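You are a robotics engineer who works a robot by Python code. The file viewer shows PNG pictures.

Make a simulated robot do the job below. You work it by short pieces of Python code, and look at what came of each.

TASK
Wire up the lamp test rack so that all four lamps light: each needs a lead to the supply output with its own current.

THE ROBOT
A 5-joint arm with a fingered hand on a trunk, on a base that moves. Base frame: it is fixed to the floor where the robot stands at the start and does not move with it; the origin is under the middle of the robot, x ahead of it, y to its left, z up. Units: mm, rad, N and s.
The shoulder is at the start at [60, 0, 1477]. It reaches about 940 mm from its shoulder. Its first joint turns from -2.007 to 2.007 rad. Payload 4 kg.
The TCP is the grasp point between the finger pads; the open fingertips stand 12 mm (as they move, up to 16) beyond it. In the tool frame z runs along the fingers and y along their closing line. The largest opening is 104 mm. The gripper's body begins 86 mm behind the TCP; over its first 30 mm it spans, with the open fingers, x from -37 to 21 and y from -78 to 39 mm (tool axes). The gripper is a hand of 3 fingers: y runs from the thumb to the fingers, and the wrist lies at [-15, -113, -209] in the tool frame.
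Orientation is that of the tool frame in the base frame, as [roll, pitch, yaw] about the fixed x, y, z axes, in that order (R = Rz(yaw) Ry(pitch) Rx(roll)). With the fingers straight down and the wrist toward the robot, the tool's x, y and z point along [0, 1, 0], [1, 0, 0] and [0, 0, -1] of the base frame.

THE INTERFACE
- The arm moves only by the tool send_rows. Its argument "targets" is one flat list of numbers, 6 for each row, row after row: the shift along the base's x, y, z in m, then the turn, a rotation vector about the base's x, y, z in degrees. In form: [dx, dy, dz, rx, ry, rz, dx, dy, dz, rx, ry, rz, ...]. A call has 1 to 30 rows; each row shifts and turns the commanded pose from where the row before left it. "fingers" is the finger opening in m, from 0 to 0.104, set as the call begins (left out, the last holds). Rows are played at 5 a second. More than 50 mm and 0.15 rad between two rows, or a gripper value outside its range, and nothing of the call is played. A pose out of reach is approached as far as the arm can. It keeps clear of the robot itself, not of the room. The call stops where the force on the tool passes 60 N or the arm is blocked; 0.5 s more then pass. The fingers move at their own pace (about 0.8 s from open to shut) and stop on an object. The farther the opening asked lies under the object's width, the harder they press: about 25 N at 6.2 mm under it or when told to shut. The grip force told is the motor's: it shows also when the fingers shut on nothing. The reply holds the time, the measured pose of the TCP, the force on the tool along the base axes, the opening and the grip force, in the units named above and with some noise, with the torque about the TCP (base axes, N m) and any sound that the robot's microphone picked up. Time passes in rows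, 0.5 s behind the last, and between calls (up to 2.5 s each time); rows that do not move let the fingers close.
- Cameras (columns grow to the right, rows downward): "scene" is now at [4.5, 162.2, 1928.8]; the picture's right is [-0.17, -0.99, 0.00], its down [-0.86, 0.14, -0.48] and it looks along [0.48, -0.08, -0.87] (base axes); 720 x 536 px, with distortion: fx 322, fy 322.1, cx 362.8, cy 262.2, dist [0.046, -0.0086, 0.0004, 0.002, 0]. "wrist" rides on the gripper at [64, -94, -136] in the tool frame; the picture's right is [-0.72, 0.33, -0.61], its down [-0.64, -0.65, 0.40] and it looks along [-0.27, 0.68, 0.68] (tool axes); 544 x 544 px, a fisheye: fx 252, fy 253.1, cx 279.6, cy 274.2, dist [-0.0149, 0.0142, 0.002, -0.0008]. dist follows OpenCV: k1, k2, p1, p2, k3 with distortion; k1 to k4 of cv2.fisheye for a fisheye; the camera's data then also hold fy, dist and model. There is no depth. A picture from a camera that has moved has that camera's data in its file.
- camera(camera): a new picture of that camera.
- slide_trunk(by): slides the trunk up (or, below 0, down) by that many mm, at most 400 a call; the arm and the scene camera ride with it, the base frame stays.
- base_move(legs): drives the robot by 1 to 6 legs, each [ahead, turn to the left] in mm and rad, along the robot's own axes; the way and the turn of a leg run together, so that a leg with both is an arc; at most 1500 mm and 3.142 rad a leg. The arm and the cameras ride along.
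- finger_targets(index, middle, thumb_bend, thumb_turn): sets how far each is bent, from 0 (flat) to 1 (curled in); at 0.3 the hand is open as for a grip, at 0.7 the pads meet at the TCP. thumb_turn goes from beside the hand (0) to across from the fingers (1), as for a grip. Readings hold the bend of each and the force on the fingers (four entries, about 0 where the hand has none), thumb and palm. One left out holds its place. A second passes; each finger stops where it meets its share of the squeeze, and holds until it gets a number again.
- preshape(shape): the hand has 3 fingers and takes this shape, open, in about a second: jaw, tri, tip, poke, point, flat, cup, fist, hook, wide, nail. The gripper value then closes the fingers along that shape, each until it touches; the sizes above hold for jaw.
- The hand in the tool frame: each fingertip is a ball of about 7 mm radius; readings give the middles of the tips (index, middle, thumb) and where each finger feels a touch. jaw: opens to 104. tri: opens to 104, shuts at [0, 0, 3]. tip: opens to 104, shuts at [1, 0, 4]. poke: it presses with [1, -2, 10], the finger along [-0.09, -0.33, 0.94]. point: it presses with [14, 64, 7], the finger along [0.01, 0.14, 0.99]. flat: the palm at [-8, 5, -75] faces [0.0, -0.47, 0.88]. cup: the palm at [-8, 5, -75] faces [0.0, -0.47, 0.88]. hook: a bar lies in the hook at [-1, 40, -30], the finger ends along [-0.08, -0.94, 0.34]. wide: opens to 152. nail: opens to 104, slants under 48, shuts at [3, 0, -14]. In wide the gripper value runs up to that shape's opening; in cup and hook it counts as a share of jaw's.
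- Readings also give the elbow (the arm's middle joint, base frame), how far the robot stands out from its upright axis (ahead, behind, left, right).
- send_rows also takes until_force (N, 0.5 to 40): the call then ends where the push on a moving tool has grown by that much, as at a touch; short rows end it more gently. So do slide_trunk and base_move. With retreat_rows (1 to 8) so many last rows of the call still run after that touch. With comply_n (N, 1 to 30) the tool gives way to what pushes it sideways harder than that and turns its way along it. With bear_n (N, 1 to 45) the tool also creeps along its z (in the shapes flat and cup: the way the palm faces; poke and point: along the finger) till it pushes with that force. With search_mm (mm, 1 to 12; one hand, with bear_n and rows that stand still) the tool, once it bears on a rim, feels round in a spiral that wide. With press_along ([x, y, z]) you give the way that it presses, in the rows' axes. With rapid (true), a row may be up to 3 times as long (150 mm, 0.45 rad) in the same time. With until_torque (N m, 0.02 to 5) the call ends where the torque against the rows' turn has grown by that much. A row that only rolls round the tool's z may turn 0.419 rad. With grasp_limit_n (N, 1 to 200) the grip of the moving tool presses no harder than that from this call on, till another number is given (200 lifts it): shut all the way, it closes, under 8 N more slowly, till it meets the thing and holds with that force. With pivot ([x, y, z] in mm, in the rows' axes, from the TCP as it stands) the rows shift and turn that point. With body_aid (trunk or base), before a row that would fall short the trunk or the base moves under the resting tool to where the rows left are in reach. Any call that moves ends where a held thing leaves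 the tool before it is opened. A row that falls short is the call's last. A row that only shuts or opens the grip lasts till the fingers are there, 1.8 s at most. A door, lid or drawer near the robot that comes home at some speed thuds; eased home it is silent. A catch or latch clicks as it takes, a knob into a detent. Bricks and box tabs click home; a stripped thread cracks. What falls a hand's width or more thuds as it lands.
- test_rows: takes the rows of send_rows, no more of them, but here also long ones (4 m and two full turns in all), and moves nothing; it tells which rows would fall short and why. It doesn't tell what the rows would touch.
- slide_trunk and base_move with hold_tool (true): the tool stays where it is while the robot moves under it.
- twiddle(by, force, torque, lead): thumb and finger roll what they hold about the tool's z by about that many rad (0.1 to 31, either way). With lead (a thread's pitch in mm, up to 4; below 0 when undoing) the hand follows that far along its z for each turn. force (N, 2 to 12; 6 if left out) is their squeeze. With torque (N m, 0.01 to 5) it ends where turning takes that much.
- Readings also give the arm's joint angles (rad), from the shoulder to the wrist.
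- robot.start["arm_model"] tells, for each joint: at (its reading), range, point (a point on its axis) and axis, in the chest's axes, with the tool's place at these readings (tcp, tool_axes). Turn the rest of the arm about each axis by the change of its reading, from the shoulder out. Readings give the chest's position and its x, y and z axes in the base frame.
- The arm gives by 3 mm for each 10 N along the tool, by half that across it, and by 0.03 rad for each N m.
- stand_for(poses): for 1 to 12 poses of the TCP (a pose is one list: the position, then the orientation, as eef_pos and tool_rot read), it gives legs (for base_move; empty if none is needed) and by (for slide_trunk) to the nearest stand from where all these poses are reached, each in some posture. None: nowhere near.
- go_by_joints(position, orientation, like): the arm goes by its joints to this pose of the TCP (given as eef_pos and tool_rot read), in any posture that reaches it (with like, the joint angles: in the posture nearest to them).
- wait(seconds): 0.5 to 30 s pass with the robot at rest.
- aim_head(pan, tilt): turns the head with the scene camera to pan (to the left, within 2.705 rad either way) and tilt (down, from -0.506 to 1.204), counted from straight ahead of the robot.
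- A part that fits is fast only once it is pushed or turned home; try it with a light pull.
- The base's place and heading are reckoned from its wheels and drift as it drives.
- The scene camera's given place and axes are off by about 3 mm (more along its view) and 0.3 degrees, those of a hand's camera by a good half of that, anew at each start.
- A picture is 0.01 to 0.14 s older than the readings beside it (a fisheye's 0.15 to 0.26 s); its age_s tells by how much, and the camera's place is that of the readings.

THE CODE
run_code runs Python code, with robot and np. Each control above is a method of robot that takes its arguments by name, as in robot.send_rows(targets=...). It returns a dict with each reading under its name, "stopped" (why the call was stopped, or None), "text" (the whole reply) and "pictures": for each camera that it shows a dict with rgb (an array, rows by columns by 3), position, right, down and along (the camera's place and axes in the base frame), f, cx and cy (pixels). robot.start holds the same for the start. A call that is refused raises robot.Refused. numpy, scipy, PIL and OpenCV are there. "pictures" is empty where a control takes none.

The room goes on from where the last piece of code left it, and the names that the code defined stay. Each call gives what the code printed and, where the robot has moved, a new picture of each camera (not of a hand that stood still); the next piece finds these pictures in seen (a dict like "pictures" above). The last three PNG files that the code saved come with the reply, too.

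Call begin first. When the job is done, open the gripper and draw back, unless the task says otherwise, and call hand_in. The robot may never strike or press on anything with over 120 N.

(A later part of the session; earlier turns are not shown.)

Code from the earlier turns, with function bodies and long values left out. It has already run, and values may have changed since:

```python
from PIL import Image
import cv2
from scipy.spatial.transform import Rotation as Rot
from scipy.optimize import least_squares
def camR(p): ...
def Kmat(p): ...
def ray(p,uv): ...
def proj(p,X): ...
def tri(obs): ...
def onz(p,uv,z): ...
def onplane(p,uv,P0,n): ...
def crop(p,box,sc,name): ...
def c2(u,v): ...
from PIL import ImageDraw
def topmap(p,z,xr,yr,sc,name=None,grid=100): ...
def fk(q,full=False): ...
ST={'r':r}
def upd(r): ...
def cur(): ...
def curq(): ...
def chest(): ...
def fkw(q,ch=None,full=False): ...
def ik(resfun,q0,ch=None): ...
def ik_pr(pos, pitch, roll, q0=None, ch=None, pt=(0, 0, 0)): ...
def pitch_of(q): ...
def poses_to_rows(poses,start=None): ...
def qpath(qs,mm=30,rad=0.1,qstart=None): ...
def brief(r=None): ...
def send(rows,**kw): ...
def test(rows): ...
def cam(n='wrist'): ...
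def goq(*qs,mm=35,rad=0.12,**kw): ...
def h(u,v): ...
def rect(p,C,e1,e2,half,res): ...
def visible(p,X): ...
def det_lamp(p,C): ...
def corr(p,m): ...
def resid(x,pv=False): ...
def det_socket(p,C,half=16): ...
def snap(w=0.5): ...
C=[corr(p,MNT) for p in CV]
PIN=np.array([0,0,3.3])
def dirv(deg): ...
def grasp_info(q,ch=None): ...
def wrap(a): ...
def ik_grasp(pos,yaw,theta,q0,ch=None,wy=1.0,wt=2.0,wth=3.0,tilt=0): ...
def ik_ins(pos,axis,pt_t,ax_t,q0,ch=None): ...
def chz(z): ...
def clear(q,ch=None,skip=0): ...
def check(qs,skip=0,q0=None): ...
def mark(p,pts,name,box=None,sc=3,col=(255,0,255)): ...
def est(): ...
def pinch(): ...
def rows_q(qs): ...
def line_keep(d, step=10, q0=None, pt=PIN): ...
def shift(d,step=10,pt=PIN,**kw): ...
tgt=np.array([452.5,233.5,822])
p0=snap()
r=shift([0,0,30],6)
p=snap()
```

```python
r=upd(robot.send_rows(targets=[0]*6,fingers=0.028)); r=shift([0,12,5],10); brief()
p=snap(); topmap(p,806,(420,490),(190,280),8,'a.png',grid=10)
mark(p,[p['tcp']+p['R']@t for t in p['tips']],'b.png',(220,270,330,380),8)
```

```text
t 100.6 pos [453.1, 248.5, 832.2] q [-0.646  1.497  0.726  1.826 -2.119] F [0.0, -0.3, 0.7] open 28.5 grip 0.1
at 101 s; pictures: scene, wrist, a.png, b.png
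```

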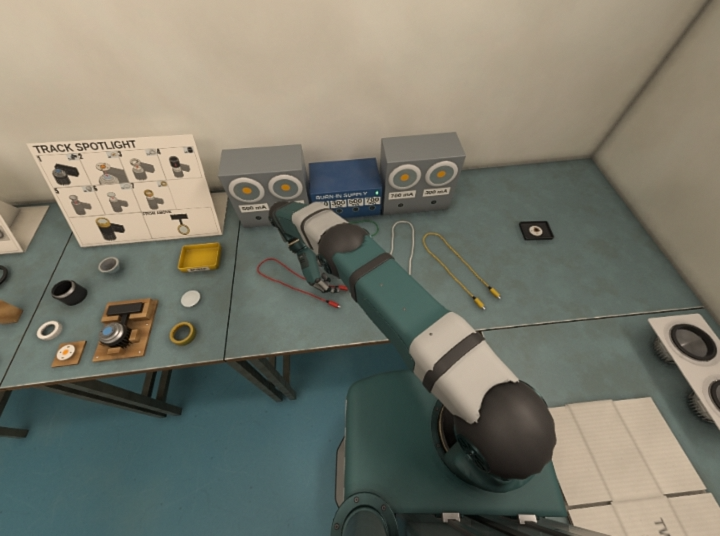

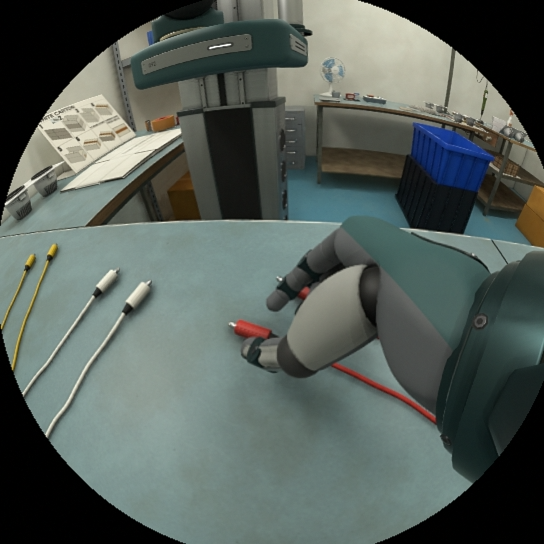

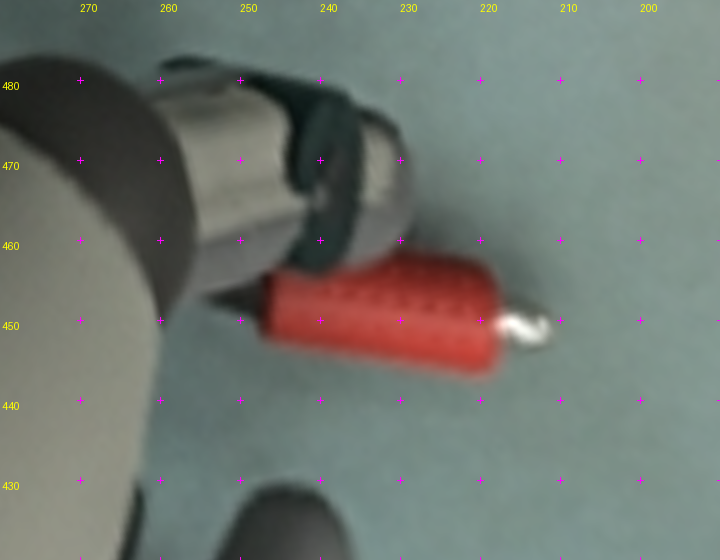

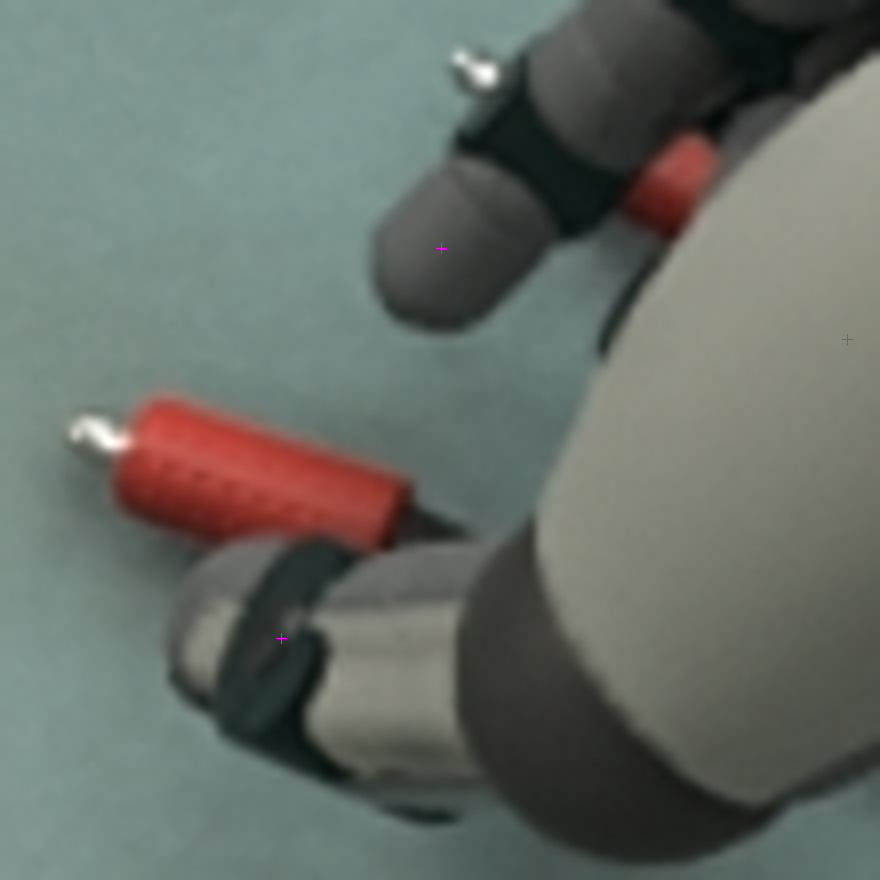

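```python
def goq2(*qs,mm=35,rad=0.12,**kw):
    # rows relative to the model pose at the present joints
    return send(poses_to_rows(qpath(list(qs),mm,rad),start=fkw(curq())),**kw)
def fing(r=None):
    r=r or ST['r']; print('  tips',r['fingertips'][0],r['fingertips'][2],'touch',r.get('touch'),'ff',r['finger forces'],'open',r['opening'],'grip',r['finger_force'])
def closeups(ps,name,box=(220,280,320,380),sc=5):
    Image.fromarray(np.hstack([np.array(mark(x,[],None,box,sc)) for x in ps])).save(name)
q,e=ik_grasp(np.array([451.8,233.5,820]),-97,40,curq(),wt=6); print(q,grasp_info(q)); check([q])
r=goq2(q,mm=10,fingers=0.022); brief(); print(pinch())
r=shift([0,0,-16],2,until_force=2.5); brief(); fing(); print(pinch())
r=upd(robot.send_rows(targets=[0]*6*4,bear_n=4,press_along=[0,0,-1])); brief(); fing(); print(pinch()); pa=snap(0)
r=upd(robot.send_rows(targets=[0]*6*5,fingers=0,grasp_limit_n=5,bear_n=4,press_along=[0,0,-1])); brief(); fing(); print(pinch()); pb=snap(0)
closeups([pa,pb],'a.png',sc=7)
```

```text
[-0.623  1.48   0.792  1.783 -2.19 ] {'yaw': np.float64(-94.86979903523095), 'theta': np.float64(40.13398612280572), 'ytilt': np.float64(-0.028686115904063125)}
clear bench 13 (0) rack 57 (15)
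t 101.9 pos [451.8, 232.6, 822.5] q [-0.621  1.482  0.791  1.787 -2.192] F [-0.1, -0.5, -0.3] open 20.7 grip 0.0  
[451.497 231.381 819.877]
t 103.9 pos [450.1, 234.3, 812.3] q [-0.621  1.511  0.759  1.787 -2.19 ] F [-0.1, -0.1, 1.6] open 23.6 grip 0.1 STOP: stopped in row 8: the force on the tool changed by as much as was asked; the commanded pose now lies on the row's line, as far along as the tool got
  tips [0.3, 17.4, 4.4] [0.4, -18.4, 3.4] touch [None, None, [-4.5, -20.5, 11.3]] ff [0.0, 0.1, 0.0, 0.0, 1.6, 0.1] open 23.6 grip 0.1
[450.856 232.362 810.075]
t 105.2 pos [450.0, 234.8, 812.4] q [-0.623  1.513  0.759  1.787 -2.189] F [-0.25, -0.22, 3.24] open 22.0 grip 0.0  
  tips [0.3, 17.4, 4.4] [0.4, -18.4, 3.4] touch [None, None, [-4.7, -21.2, 11.2]] ff [0.1, 0.1, 0.1, 0.0, 3.1, 0.0] open 22.0 grip 0.0
[450.238 232.795 809.722]
t 107.5 pos [450.3, 234.3, 811.9] q [-0.621  1.513  0.757  1.787 -2.192] F [-0.13, 0.5, 4.18] open 9.8 grip 4.9  
  tips [0.8, 9.8, 4.7] [1.4, -11.6, 2.7] touch [[1.3, 5.6, 5.1], None, [-2.2, -9.7, 7.0]] ff [4.5, 0.0, 0.1, 0.0, 6.6, 0.0] open 9.8 grip 4.9
[450.913 232.43  809.512]
at 108 s; pictures: scene, wrist, a.png
```

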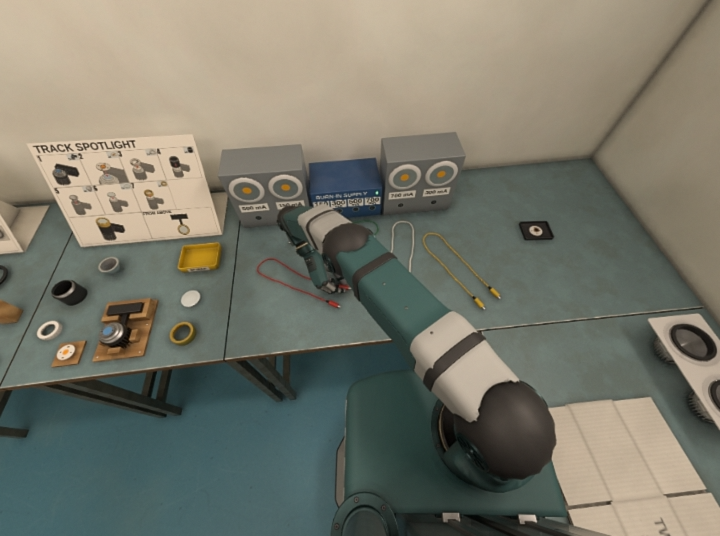

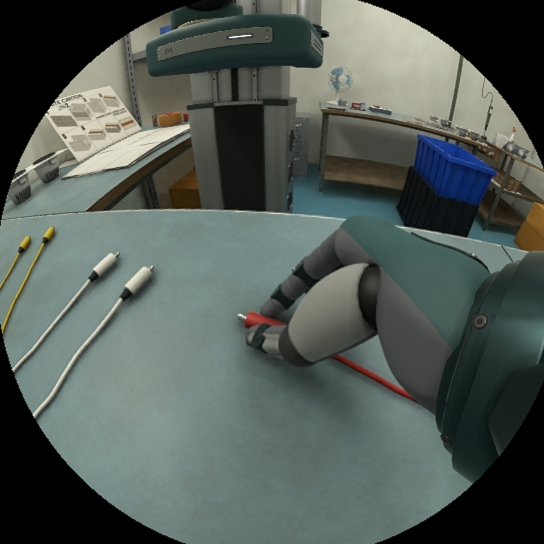

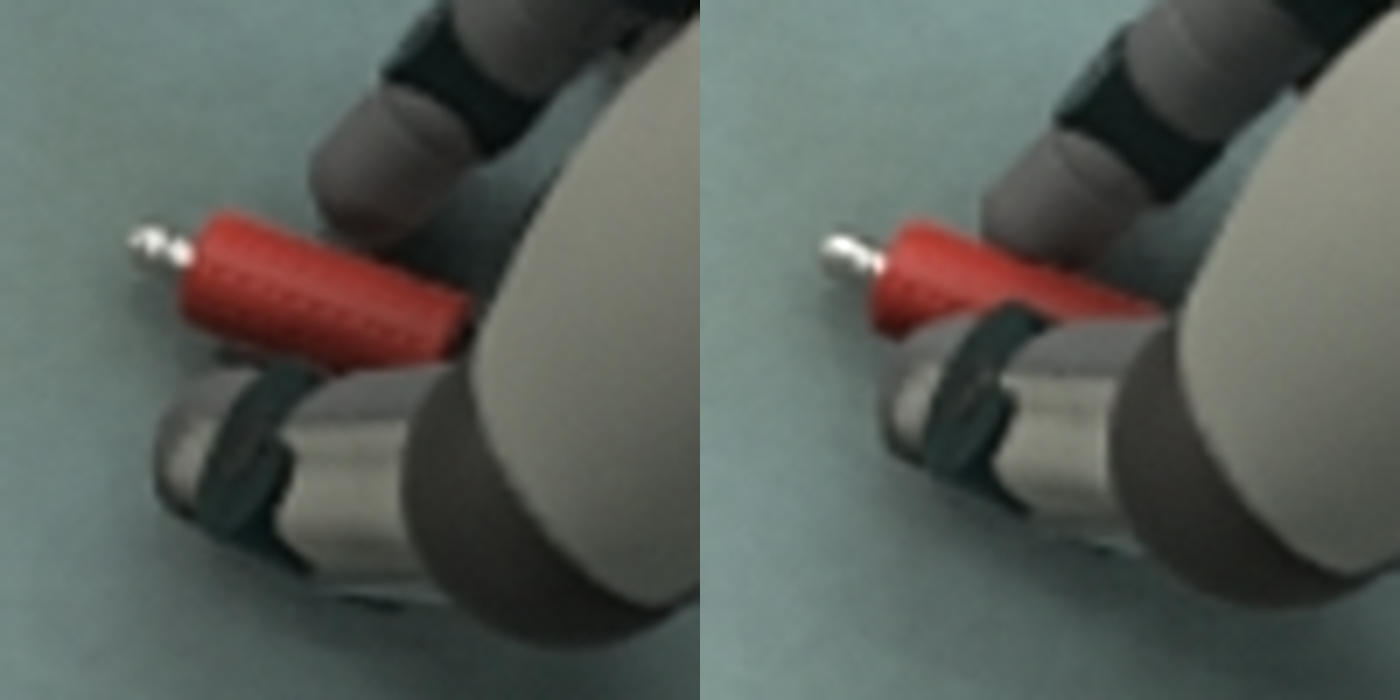

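```python
r=shift([0,0,14],4); brief(); fing(); print(pinch()); pc=snap(); fing()
closeups([pb,pc],'a.png',sc=7)
```

```text
t 108.7 pos [449.8, 233.8, 823.0] q [-0.621  1.475  0.803  1.784 -2.192] F [1.0, 1.5, -0.1] open 10.0 grip 3.6  
  tips [1.8, 11.0, 4.0] [0.6, -12.7, 3.1] touch [[-0.3, 6.5, 5.0], None, [-0.7, -6.8, 4.2]] ff [2.4, 0.1, 0.1, 0.0, 2.2, 0.0] open 10.0 grip 3.6
[449.981 231.609 820.772]
  tips [1.8, 11.0, 4.0] [0.6, -12.7, 3.1] touch [[0.3, 5.7, 5.2], None, [-1.4, -7.3, 3.1]] ff [2.3, 0.0, 0.0, 0.0, 2.2, 0.0] open 10.0 grip 3.3
at 109 s; pictures: scene, wrist, a.png
```

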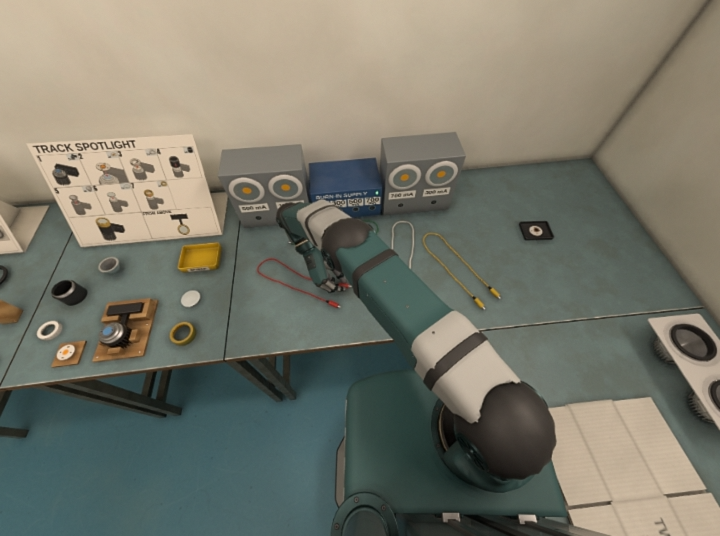

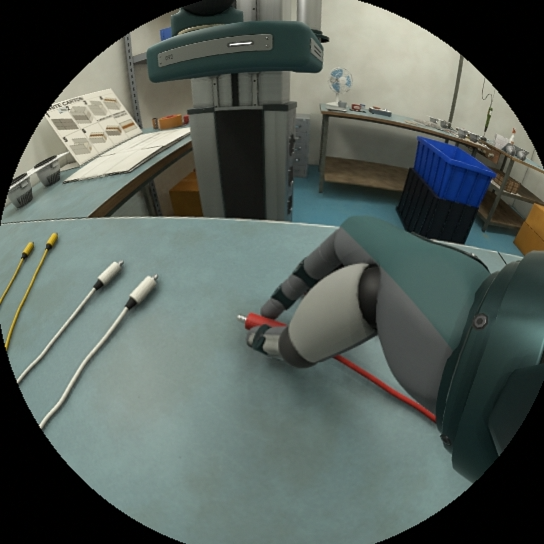

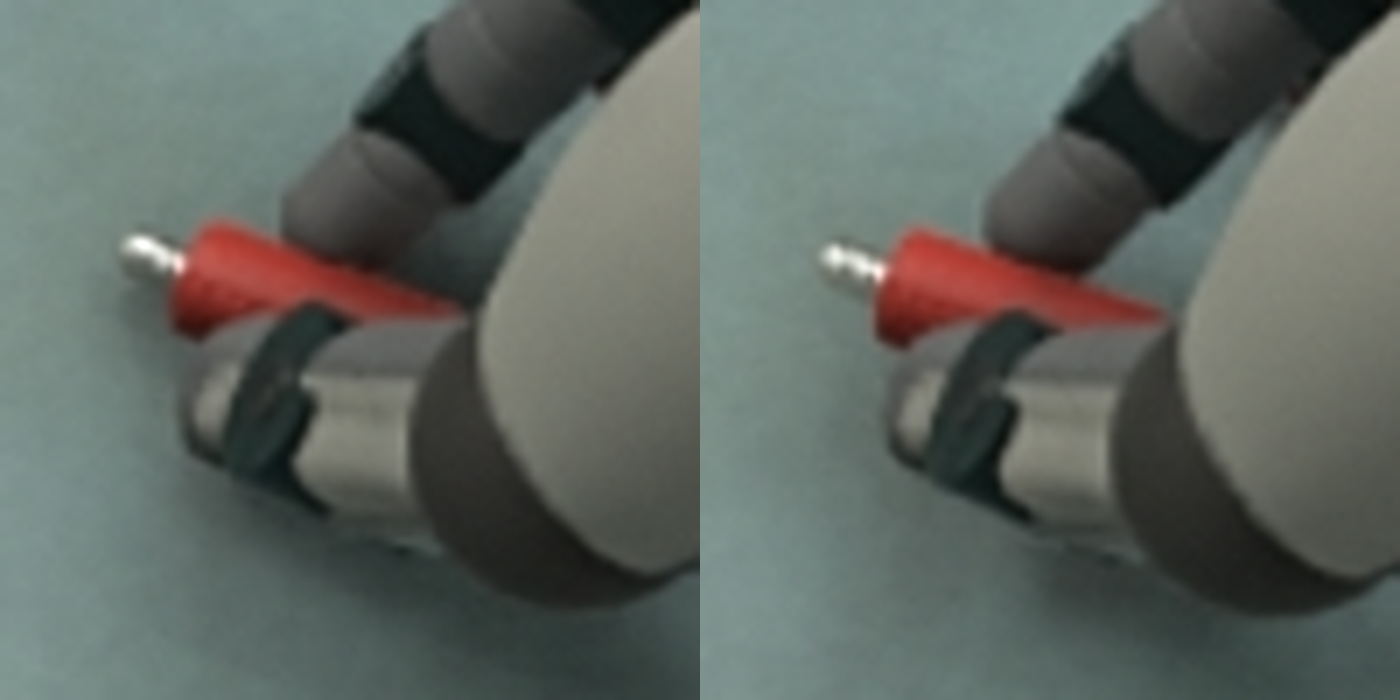

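```python
ps=[pc]
for g in (8,11,14):
    r=upd(robot.send_rows(targets=[0]*6*5,fingers=0,grasp_limit_n=g)); brief(); fing(); ps.append(snap(0))
    if r['stopped'] or r['opening']<7: break
closeups(ps,'a.png',box=(225,290,305,370),sc=5)
```

```text
t 110.3 pos [449.8, 234.0, 823.0] q [-0.621  1.475  0.801  1.784 -2.192] F [0.04, -0.13, -0.2] open 10.1 grip 3.7  
  tips [1.8, 11.0, 4.0] [2.1, -13.1, 2.7] touch [[0.1, 5.5, 4.7], None, [-0.1, -6.9, 3.8]] ff [2.3, 0.0, 0.0, 0.0, 2.1, 0.0] open 10.1 grip 3.7
t 111.4 pos [449.8, 234.0, 823.0] q [-0.621  1.475  0.801  1.784 -2.192] F [0.04, 0.03, 0.09] open 9.8 grip 5.1  
  tips [1.4, 10.1, 3.7] [1.0, -11.8, 2.4] touch [[0.2, 6.7, 4.7], None, [-0.3, -6.8, 3.7]] ff [3.9, 0.0, 0.1, 0.0, 3.7, 0.0] open 9.8 grip 5.1
t 112.5 pos [449.8, 234.0, 823.0] q [-0.621  1.475  0.801  1.784 -2.192] F [-0.33, 0.08, -0.19] open 8.5 grip 6.2  
  tips [1.4, 10.1, 3.7] [1.0, -11.8, 2.4] touch [[0.7, 4.9, 5.6], None, [0.5, -6.8, 4.5]] ff [4.7, 0.0, 0.1, 0.0, 4.5, 0.0] open 8.5 grip 6.2
at 113 s; pictures: scene, wrist, a.png
```

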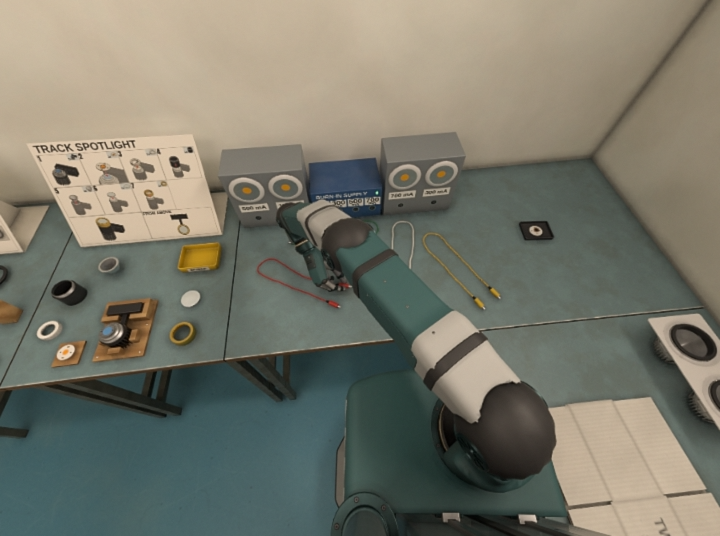

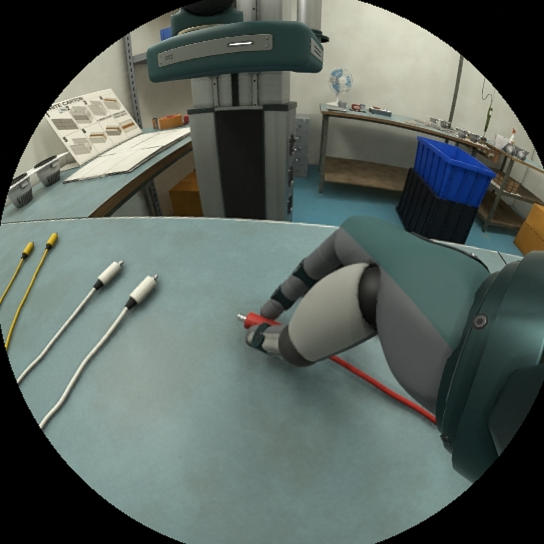

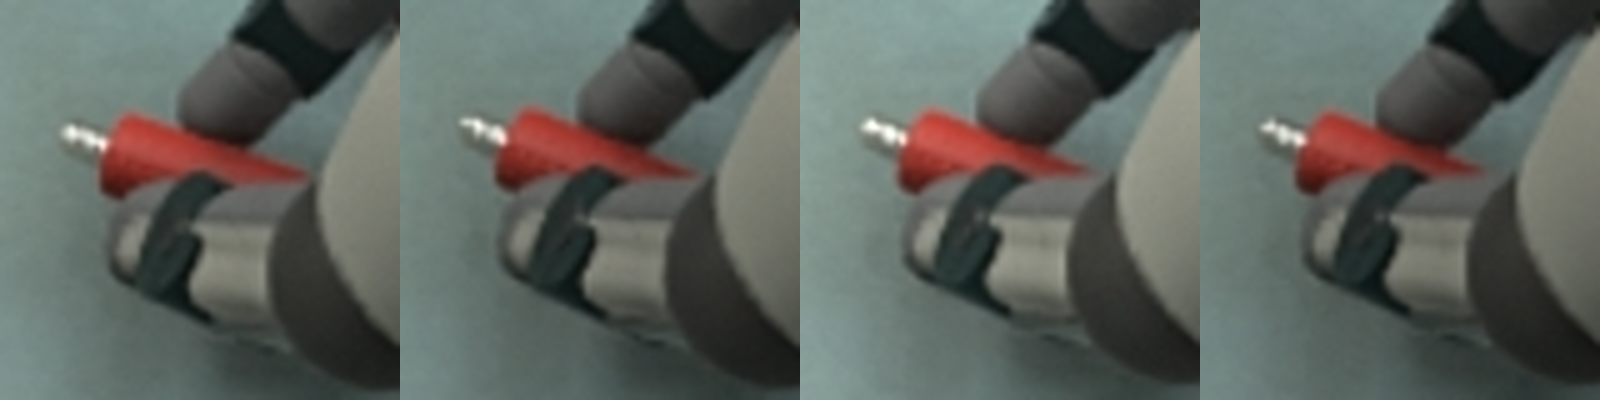

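```python
r=shift([0,0,-14],2,until_force=1.5,grasp_limit_n=8); brief(); fing()
r=upd(robot.send_rows(targets=[0]*6,fingers=0.026)); r=shift([0,14,40],10); brief()
r=upd(robot.preshape(shape='nail')); r=upd(robot.send_rows(targets=[0]*12,fingers=0.024)); brief(); fing(); print(r['fingertips'])
p=snap(); fing(); topmap(p,806,(420,490),(190,280),8,'a.png',grid=10)
mark(p,[p['tcp']+p['R']@t for t in p['tips']],'b.png',(220,270,350,400),7)
```

```text
t 114.6 pos [448.6, 232.7, 811.7] q [-0.621  1.51   0.764  1.785 -2.192] F [-0.3, -0.1, 1.4] open 9.6 grip 4.6 STOP: stopped in row 7: the force on the tool changed by as much as was asked; the commanded pose now lies on the row's line, as far along as the tool got
  tips [1.4, 10.1, 3.7] [2.3, -11.9, 2.2] touch [[0.1, 5.3, 4.6], None, [-0.2, -7.5, 3.3]] ff [4.2, 0.0, 0.0, 0.1, 3.8, 0.0] open 9.6 grip 4.6
t 117.8 pos [451.1, 247.1, 851.4] q [-0.644  1.424  0.817  1.815 -2.173] F [-0.8, -0.7, -0.4] open 27.9 grip 0.0  
t 120.9 pos [451.0, 247.1, 851.4] q [-0.644  1.424  0.817  1.817 -2.173] F [0.18, -0.02, 0.15] open 24.0 grip 0.1  
  tips [1.8, 18.3, -14.0] [2.8, -20.1, -14.9] touch None ff [0.0, 0.0, 0.0, 0.0, 0.1, 0.1] open 24.0 grip 0.1
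[[1.8, 18.3, -14.0], [-9.1, -3.8, -47.7], [2.8, -20.1, -14.9]]
  tips [1.5, 20.5, -14.0] [1.2, -19.2, -14.4] touch None ff [0.0, 0.0, 0.1, 0.0, 0.1, 0.0] open 24.8 grip 0.0
at 121 s; pictures: scene, wrist, a.png, b.png
```

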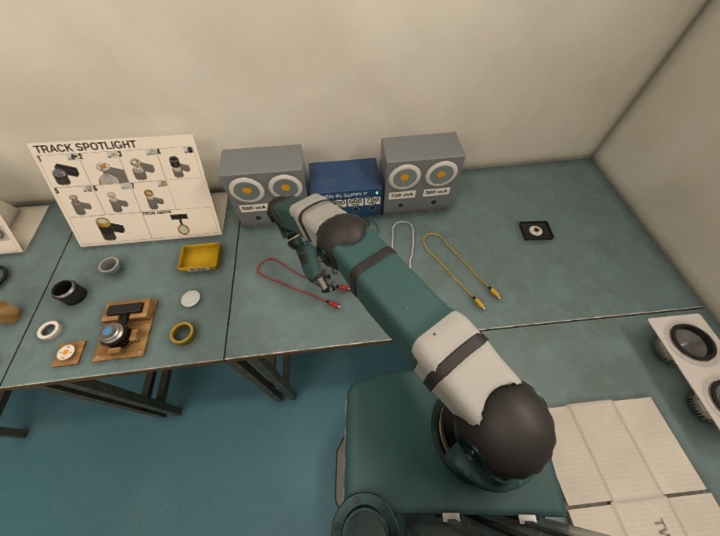

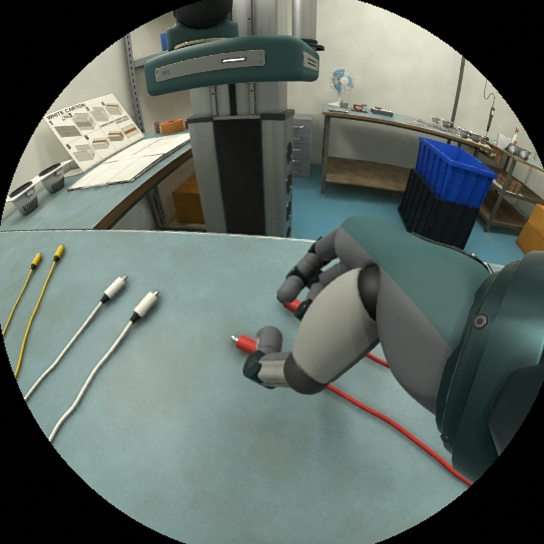

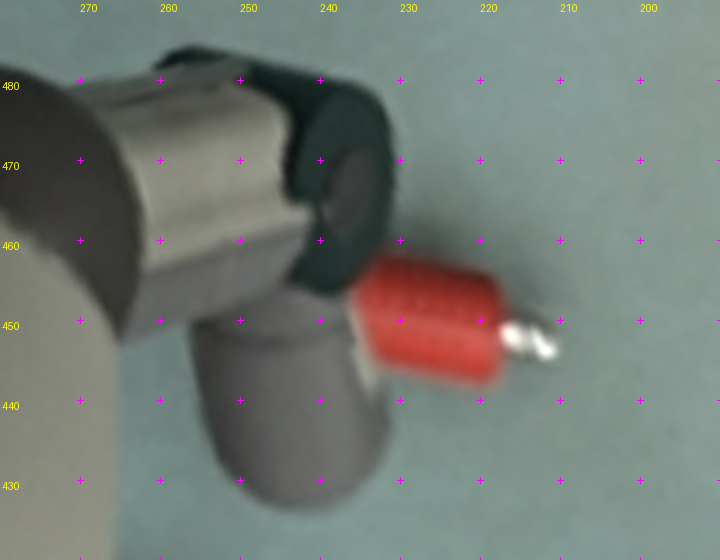

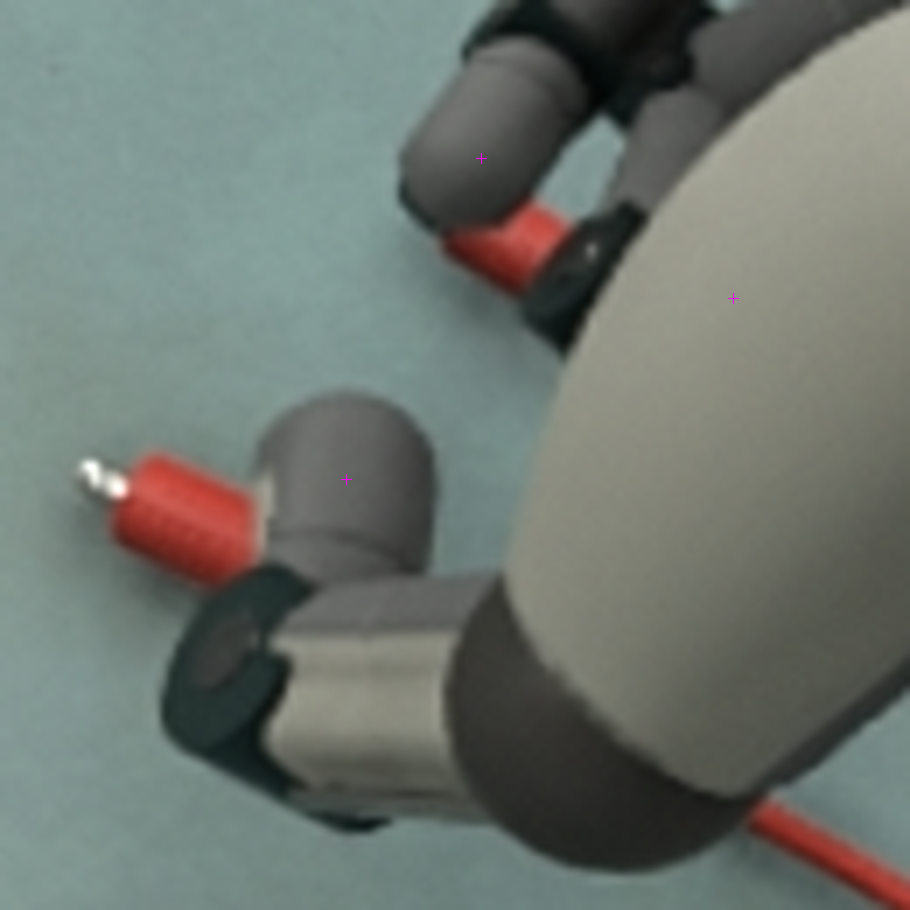

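```python
PIN=np.array([2.5,0,-14.4])
r=shift(np.array([451,233,822])-pinch(),10); brief(); print(pinch(),grasp_info(curq()))
r=shift([0,0,-18],2,until_force=2.5); brief(); fing(); print(pinch()); pa=snap(0)
closeups([pa],'a.png',box=(220,270,350,400),sc=7)
```

```text
t 122.8 pos [450.3, 225.3, 809.6] q [-0.607  1.491  0.813  1.754 -2.204] F [0.8, -0.2, 0.3] open 24.8 grip 0.1  
[450.901 232.696 822.189] {'yaw': np.float64(-95.294035775648), 'theta': np.float64(39.76692363574837), 'ytilt': np.float64(0.5067187654712862)}
t 125.1 pos [450.2, 227.4, 795.4] q [-0.611  1.541  0.75   1.765 -2.203] F [-0.4, 0.7, 1.1] open 24.8 grip 0.1 STOP: stopped in row 9: the force on the tool changed by as much as was asked; the commanded pose now lies on the row's line, as far along as the tool got
  tips [1.5, 20.5, -14.0] [2.5, -19.6, -14.1] touch [None, None, [-1.9, -22.0, -6.8]] ff [0.0, 0.0, 0.0, 0.0, 1.4, 0.0] open 24.8 grip 0.1
[451.138 235.117 808.323]
at 125 s; pictures: scene, wrist, a.png
```

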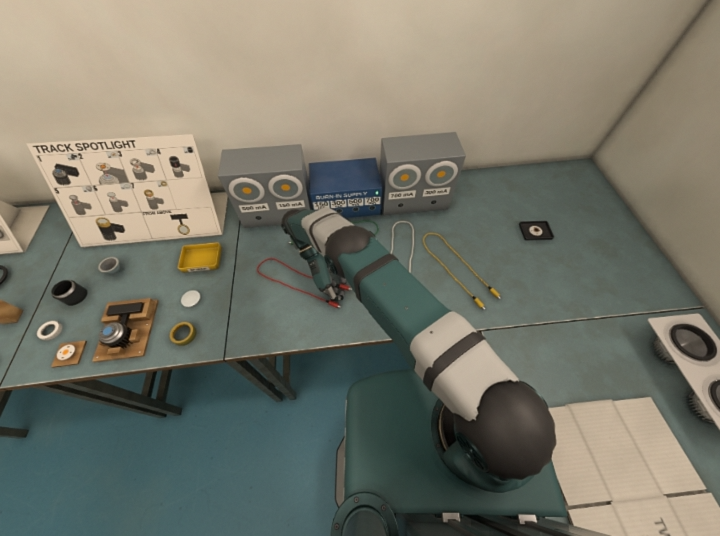

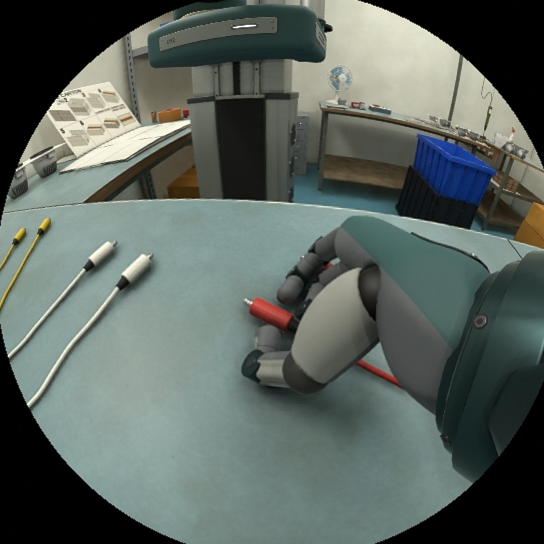

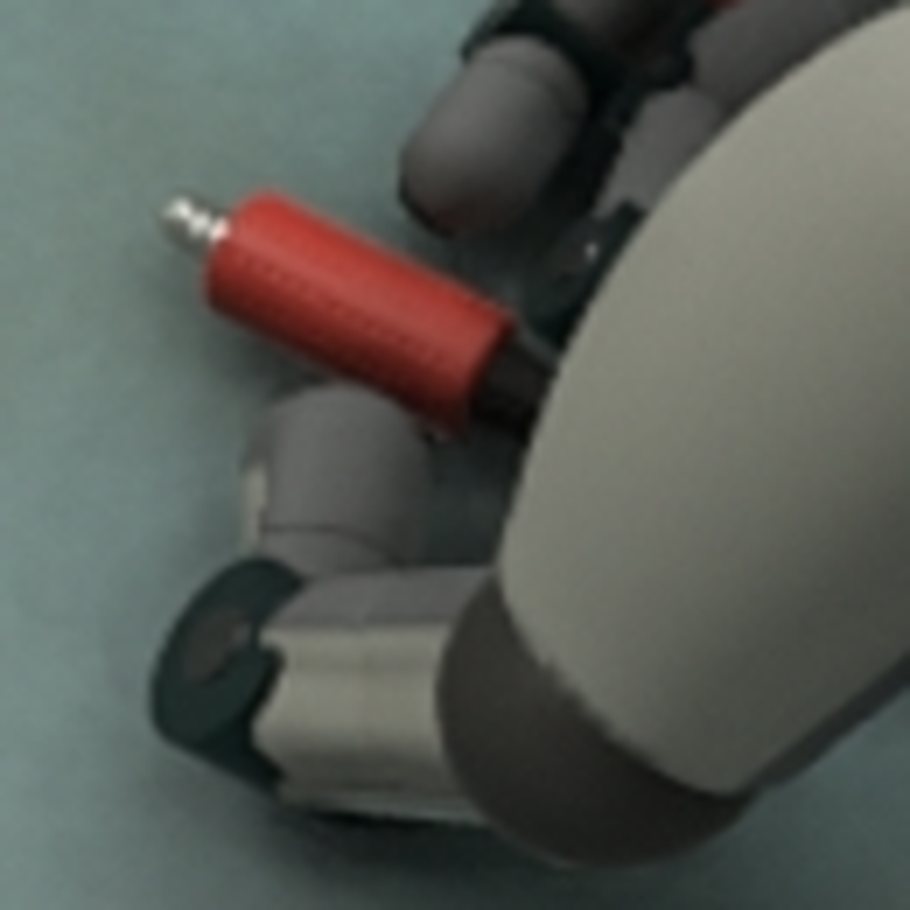

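```python
r=shift([0,-2,0],2); 
r=upd(robot.send_rows(targets=[0]*6*3,bear_n=3,press_along=[0,0,-1])); brief(); fing(); print(pinch())
r=upd(robot.send_rows(targets=[0]*6*5,fingers=0,grasp_limit_n=5,bear_n=3,press_along=[0,0,-1])); brief(); fing(); print(pinch()); pb=snap(0)
r=shift([0,0,14],4); brief(); fing(); print(pinch()); pc=snap(); fing()
closeups([pb,pc],'a.png',box=(220,270,350,400),sc=6)
```

```text
t 127.0 pos [451.0, 225.3, 796.0] q [-0.604  1.536  0.761  1.759 -2.206] F [0.23, 0.2, 1.58] open 25.8 grip 8.2  
  tips [1.5, 20.5, -14.0] [2.2, -19.5, -15.8] touch [None, None, [-2.2, -22.8, -8.4]] ff [0.0, 0.1, 0.0, 0.0, 0.7, 0.0] open 25.8 grip 8.2
[451.962 232.391 808.568]
t 129.4 pos [451.2, 225.6, 795.7] q [-0.604  1.543  0.75   1.766 -2.206] F [-0.07, 0.44, 3.01] open 9.0 grip 5.4  
  tips [4.0, 10.2, -13.4] [3.5, -13.1, -15.0] touch [[2.3, 9.2, -8.9], None, [0.8, -8.5, -14.8]] ff [8.1, 0.0, 0.1, 0.0, 5.1, 0.1] open 9.0 grip 5.4
[452.081 232.579 808.118]
t 130.6 pos [449.5, 224.6, 808.0] q [-0.604  1.489  0.819  1.749 -2.206] F [0.4, 0.7, -0.2] open 8.0 grip 2.9  
  tips [3.0, 11.3, -12.9] [3.2, -13.5, -14.7] touch [[3.1, 6.1, -10.5], None, [-0.1, -8.7, -13.7]] ff [2.9, 0.1, 0.1, 0.0, 2.9, 0.1] open 8.0 grip 2.9
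[450.581 231.566 821.047]
  tips [3.0, 11.3, -12.9] [3.2, -13.5, -14.7] touch [[3.6, 5.2, -10.9], None, [0.5, -7.6, -13.9]] ff [2.8, 0.1, 0.0, 0.0, 3.0, 0.1] open 8.0 grip 2.8
at 131 s; pictures: scene, wrist, a.png
```

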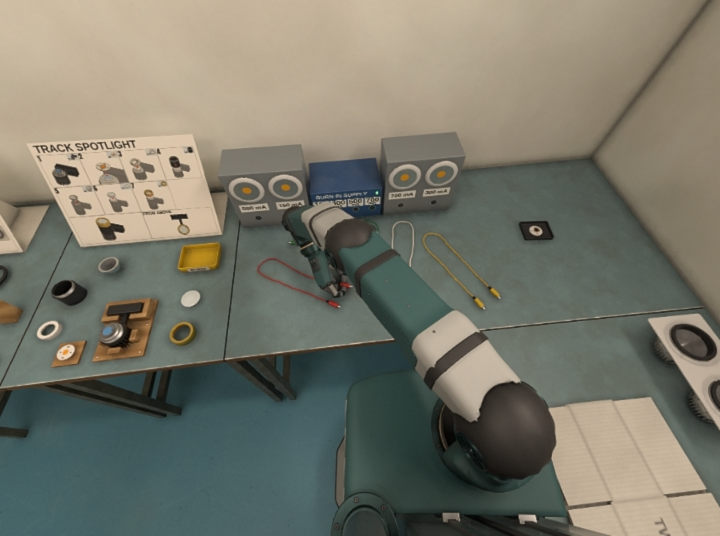

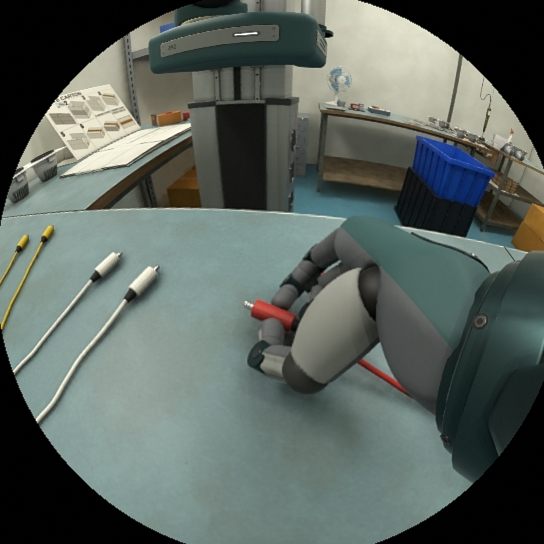

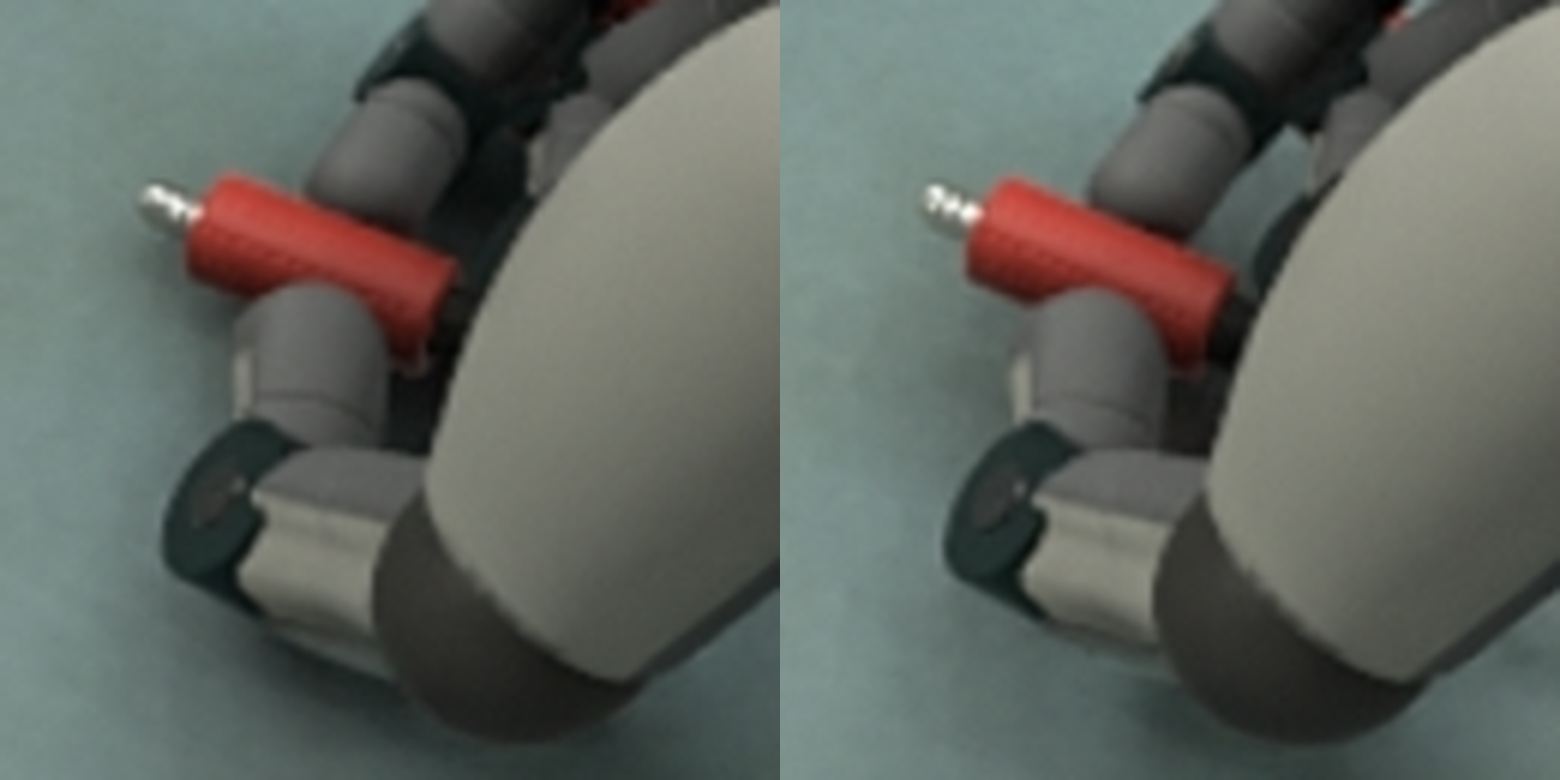

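```python
ps=[pc]
for g in (9,13,18,25):
    r=upd(robot.send_rows(targets=[0]*6*6,fingers=0,grasp_limit_n=g)); brief(); fing(); ps.append(snap(0))
    if r['stopped'] or r['opening']<4.5: break
closeups(ps,'a.png',box=(235,275,315,355),sc=4)
```

```text
t 132.4 pos [449.4, 224.5, 807.9] q [-0.604  1.489  0.817  1.751 -2.206] F [0.17, -0.03, -0.17] open 8.2 grip 4.1  
  tips [4.4, 9.9, -13.1] [3.2, -13.5, -14.7] touch [[3.8, 5.5, -11.1], None, [1.4, -8.1, -13.9]] ff [3.3, 0.0, 0.0, 0.0, 3.3, 0.0] open 8.2 grip 4.1
t 133.7 pos [449.4, 224.5, 807.8] q [-0.604  1.489  0.817  1.751 -2.206] F [-0.03, 0.01, -0.14] open 8.2 grip 5.7  
  tips [3.1, 10.9, -14.6] [3.5, -13.0, -16.1] touch [[3.0, 5.1, -11.8], None, [1.9, -7.8, -14.7]] ff [4.7, 0.1, 0.0, 0.1, 4.8, 0.0] open 8.2 grip 5.7
t 135.0 pos [449.4, 224.5, 807.8] q [-0.604  1.491  0.817  1.751 -2.206] F [0.09, 0.14, -0.41] open 7.6 grip 8.1  
  tips [3.1, 10.9, -14.6] [2.9, -12.9, -15.3] touch [[4.2, 5.0, -11.4], None, [2.1, -8.0, -14.5]] ff [6.4, 0.0, 0.1, 0.0, 6.5, 0.0] open 7.6 grip 8.1
t 136.3 pos [449.4, 224.5, 807.8] q [-0.604  1.491  0.817  1.751 -2.206] F [-0.08, 0.23, -0.33] open 6.9 grip 11.7  
  tips [3.8, 9.9, -13.9] [2.9, -12.9, -15.3] touch [[4.4, 5.4, -10.3], None, [2.3, -8.0, -13.6]] ff [8.8, 0.0, 0.0, 0.0, 9.0, 0.1] open 6.9 grip 11.7
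at 136 s; pictures: scene, wrist, a.png
```

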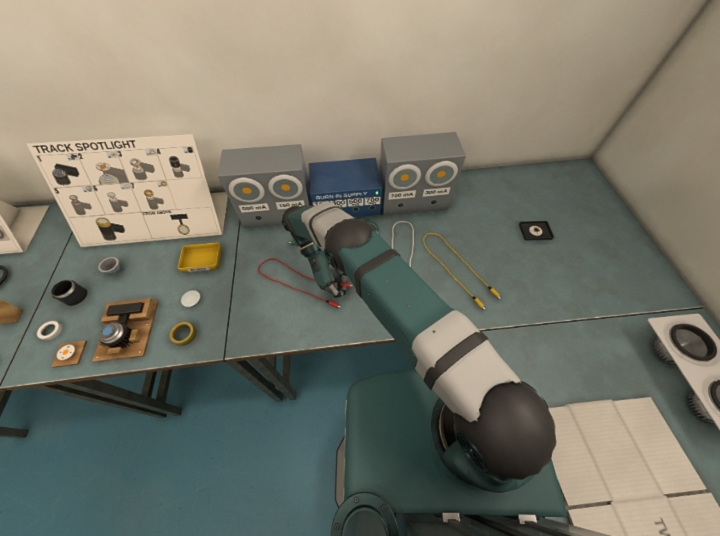

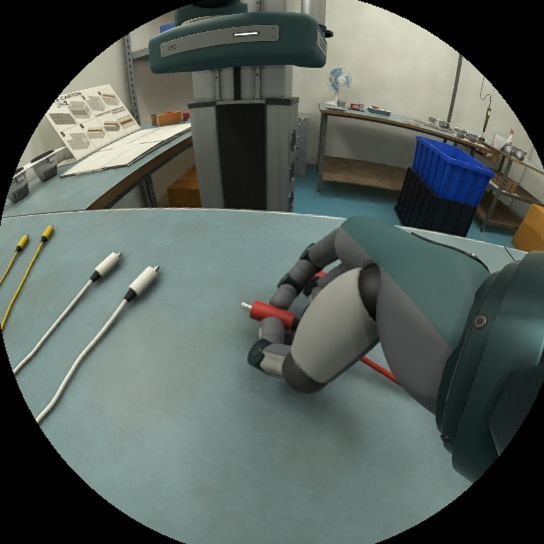

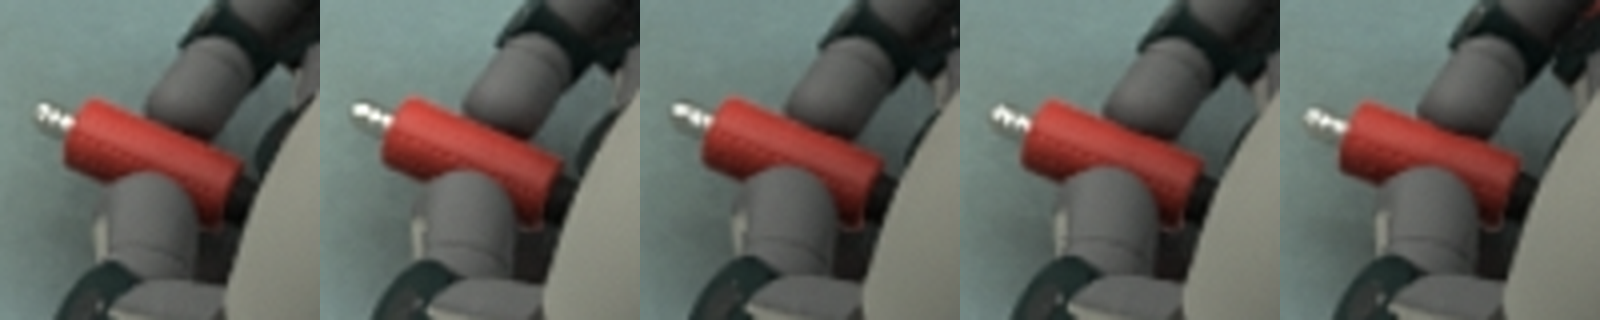

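```python
from scipy.spatial import ConvexHull
def score(rgb,col):
    a=rgb.astype(np.float32); R,G,B=a[...,0],a[...,1],a[...,2]; S=R+G+B+30
    if col=='r': return (R-(G+B)/2)/S, 0.14
    if col=='g': return (G-(R+B)/2)/S, 0.125
    if col=='y': return ((R+G)/2-B)/S, 0.125
    if col=='w': return (R-0.25*G-0.0*B)/255, 0.47
def contour(p,seed,col,half=40,thr=None):
    u0,v0=int(seed[0])-half,int(seed[1])-half; k=4
    img=cv2.copyMakeBorder(p['rgb'],half,half,half,half,cv2.BORDER_CONSTANT)[v0+half:v0+3*half,u0+half:u0+3*half]
    img=cv2.resize(img,None,fx=k,fy=k,interpolation=cv2.INTER_CUBIC)
    sc,t=score(img,col); m=(cv2.GaussianBlur(sc,(0,0),1.5)>(thr or t)).astype(np.uint8)
    ks=19 if col=='w' else 7
    m=cv2.morphologyEx(m,cv2.MORPH_OPEN,cv2.getStructuringElement(cv2.MORPH_ELLIPSE,(ks,ks)))
    n,lab=cv2.connectedComponents(m); ys,xs=np.nonzero(m); i=np.argmin((xs-half*k)**2+(ys-half*k)**2)
    cs,_=cv2.findContours((lab==lab[ys[i],xs[i]]).astype(np.uint8),cv2.RETR_EXTERNAL,cv2.CHAIN_APPROX_NONE)
    c=max(cs,key=len)[:,0,:].astype(float)
    return ((c+0.5)/k-0.5+[u0,v0])[::3]
def ring(c,a,r,n=28):
    e1=np.cross(a,[0.3,0.5,0.81]); e1/=np.linalg.norm(e1); e2=np.cross(a,e1); t=np.linspace(0,2*np.pi,n,endpoint=False)
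    return c+r*(np.outer(np.cos(t),e1)+np.outer(np.sin(t),e2))
def sil(p,c,a,r,L):
    uv=proj(p,np.vstack([ring(c+a*L/2,a,r),ring(c-a*L/2,a,r)])); return uv,ConvexHull(uv)
def sdist(p,c,a,r,L,pts):
    uv,H=sil(p,c,a,r,L); return (pts@H.equations[:,:2].T+H.equations[:,2]).max(1)
def axv(yaw,el=0): return np.array([np.cos(el)*np.cos(yaw),np.cos(el)*np.sin(yaw),np.sin(el)])
# size from the first views of both red plugs
for nm,c0,vs in (('r1',(452.5,233.5),(0,1,5,6)),('r2',(397.5,258.5),(0,1,5))):
    cs=[contour(C[i],proj(C[i],np.r_[c0,806.5])[0],'r') for i in vs]
    f=lambda x:np.concatenate([sdist(C[i],x[:3],axv(x[3],x[4]),x[5],x[6],c) for i,c in zip(vs,cs)])
    so=least_squares(f,np.r_[c0,806.5,np.radians(-112),0,6.3,28],loss='soft_l1',f_scale=0.5,diff_step=1e-4)
    print(nm,so.x[:3],np.degrees(so.x[3:5]),so.x[5:],np.sqrt(np.mean(so.fun**2)))
def drawplug(p,c,a,name=None,box=None,sc=8,extra=(),cont=None):
    uv0=proj(p,c)[0]; box=box or (int(uv0[0])-45,int(uv0[1])-45,int(uv0[0])+45,int(uv0[1])+45)
    im=mark(p,list(extra),None,box,sc); d=ImageDraw.Draw(im); T=lambda uv:[tuple((x+0.5-np.array(box[:2]))*sc) for x in uv]
    for cc,r_,L in ((c,PR,PLN),(c+a*(PLN/2+PPIN/2),2.2,PPIN)):
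        uv,H=sil(p,cc,a,r_,L); d.line(T(uv[np.r_[H.vertices,H.vertices[0]]]),fill=(0,255,255))
    if cont is not None:
        for x in T(cont): d.point(x,fill=(255,255,0))
    if name: im.save(name)
    return im
PR,PLN,PPIN=so.x[5],so.x[6],10
drawplug(C[5],so.x[:3],axv(so.x[3],so.x[4]),'a.png',cont=cs[2]); drawplug(C[0],so.x[:3],axv(so.x[3],so.x[4]),'b.png',cont=cs[0])
```

```text
r1 [452.597 234.22  807.764] [-114.639   -3.791] [ 6.242 27.295] 0.8746116052966126
r2 [398.847 259.605 806.078] [-116.096   -4.463] [ 6.282 27.82 ] 0.6971164435974174
at 136 s; pictures: a.png, b.png
```

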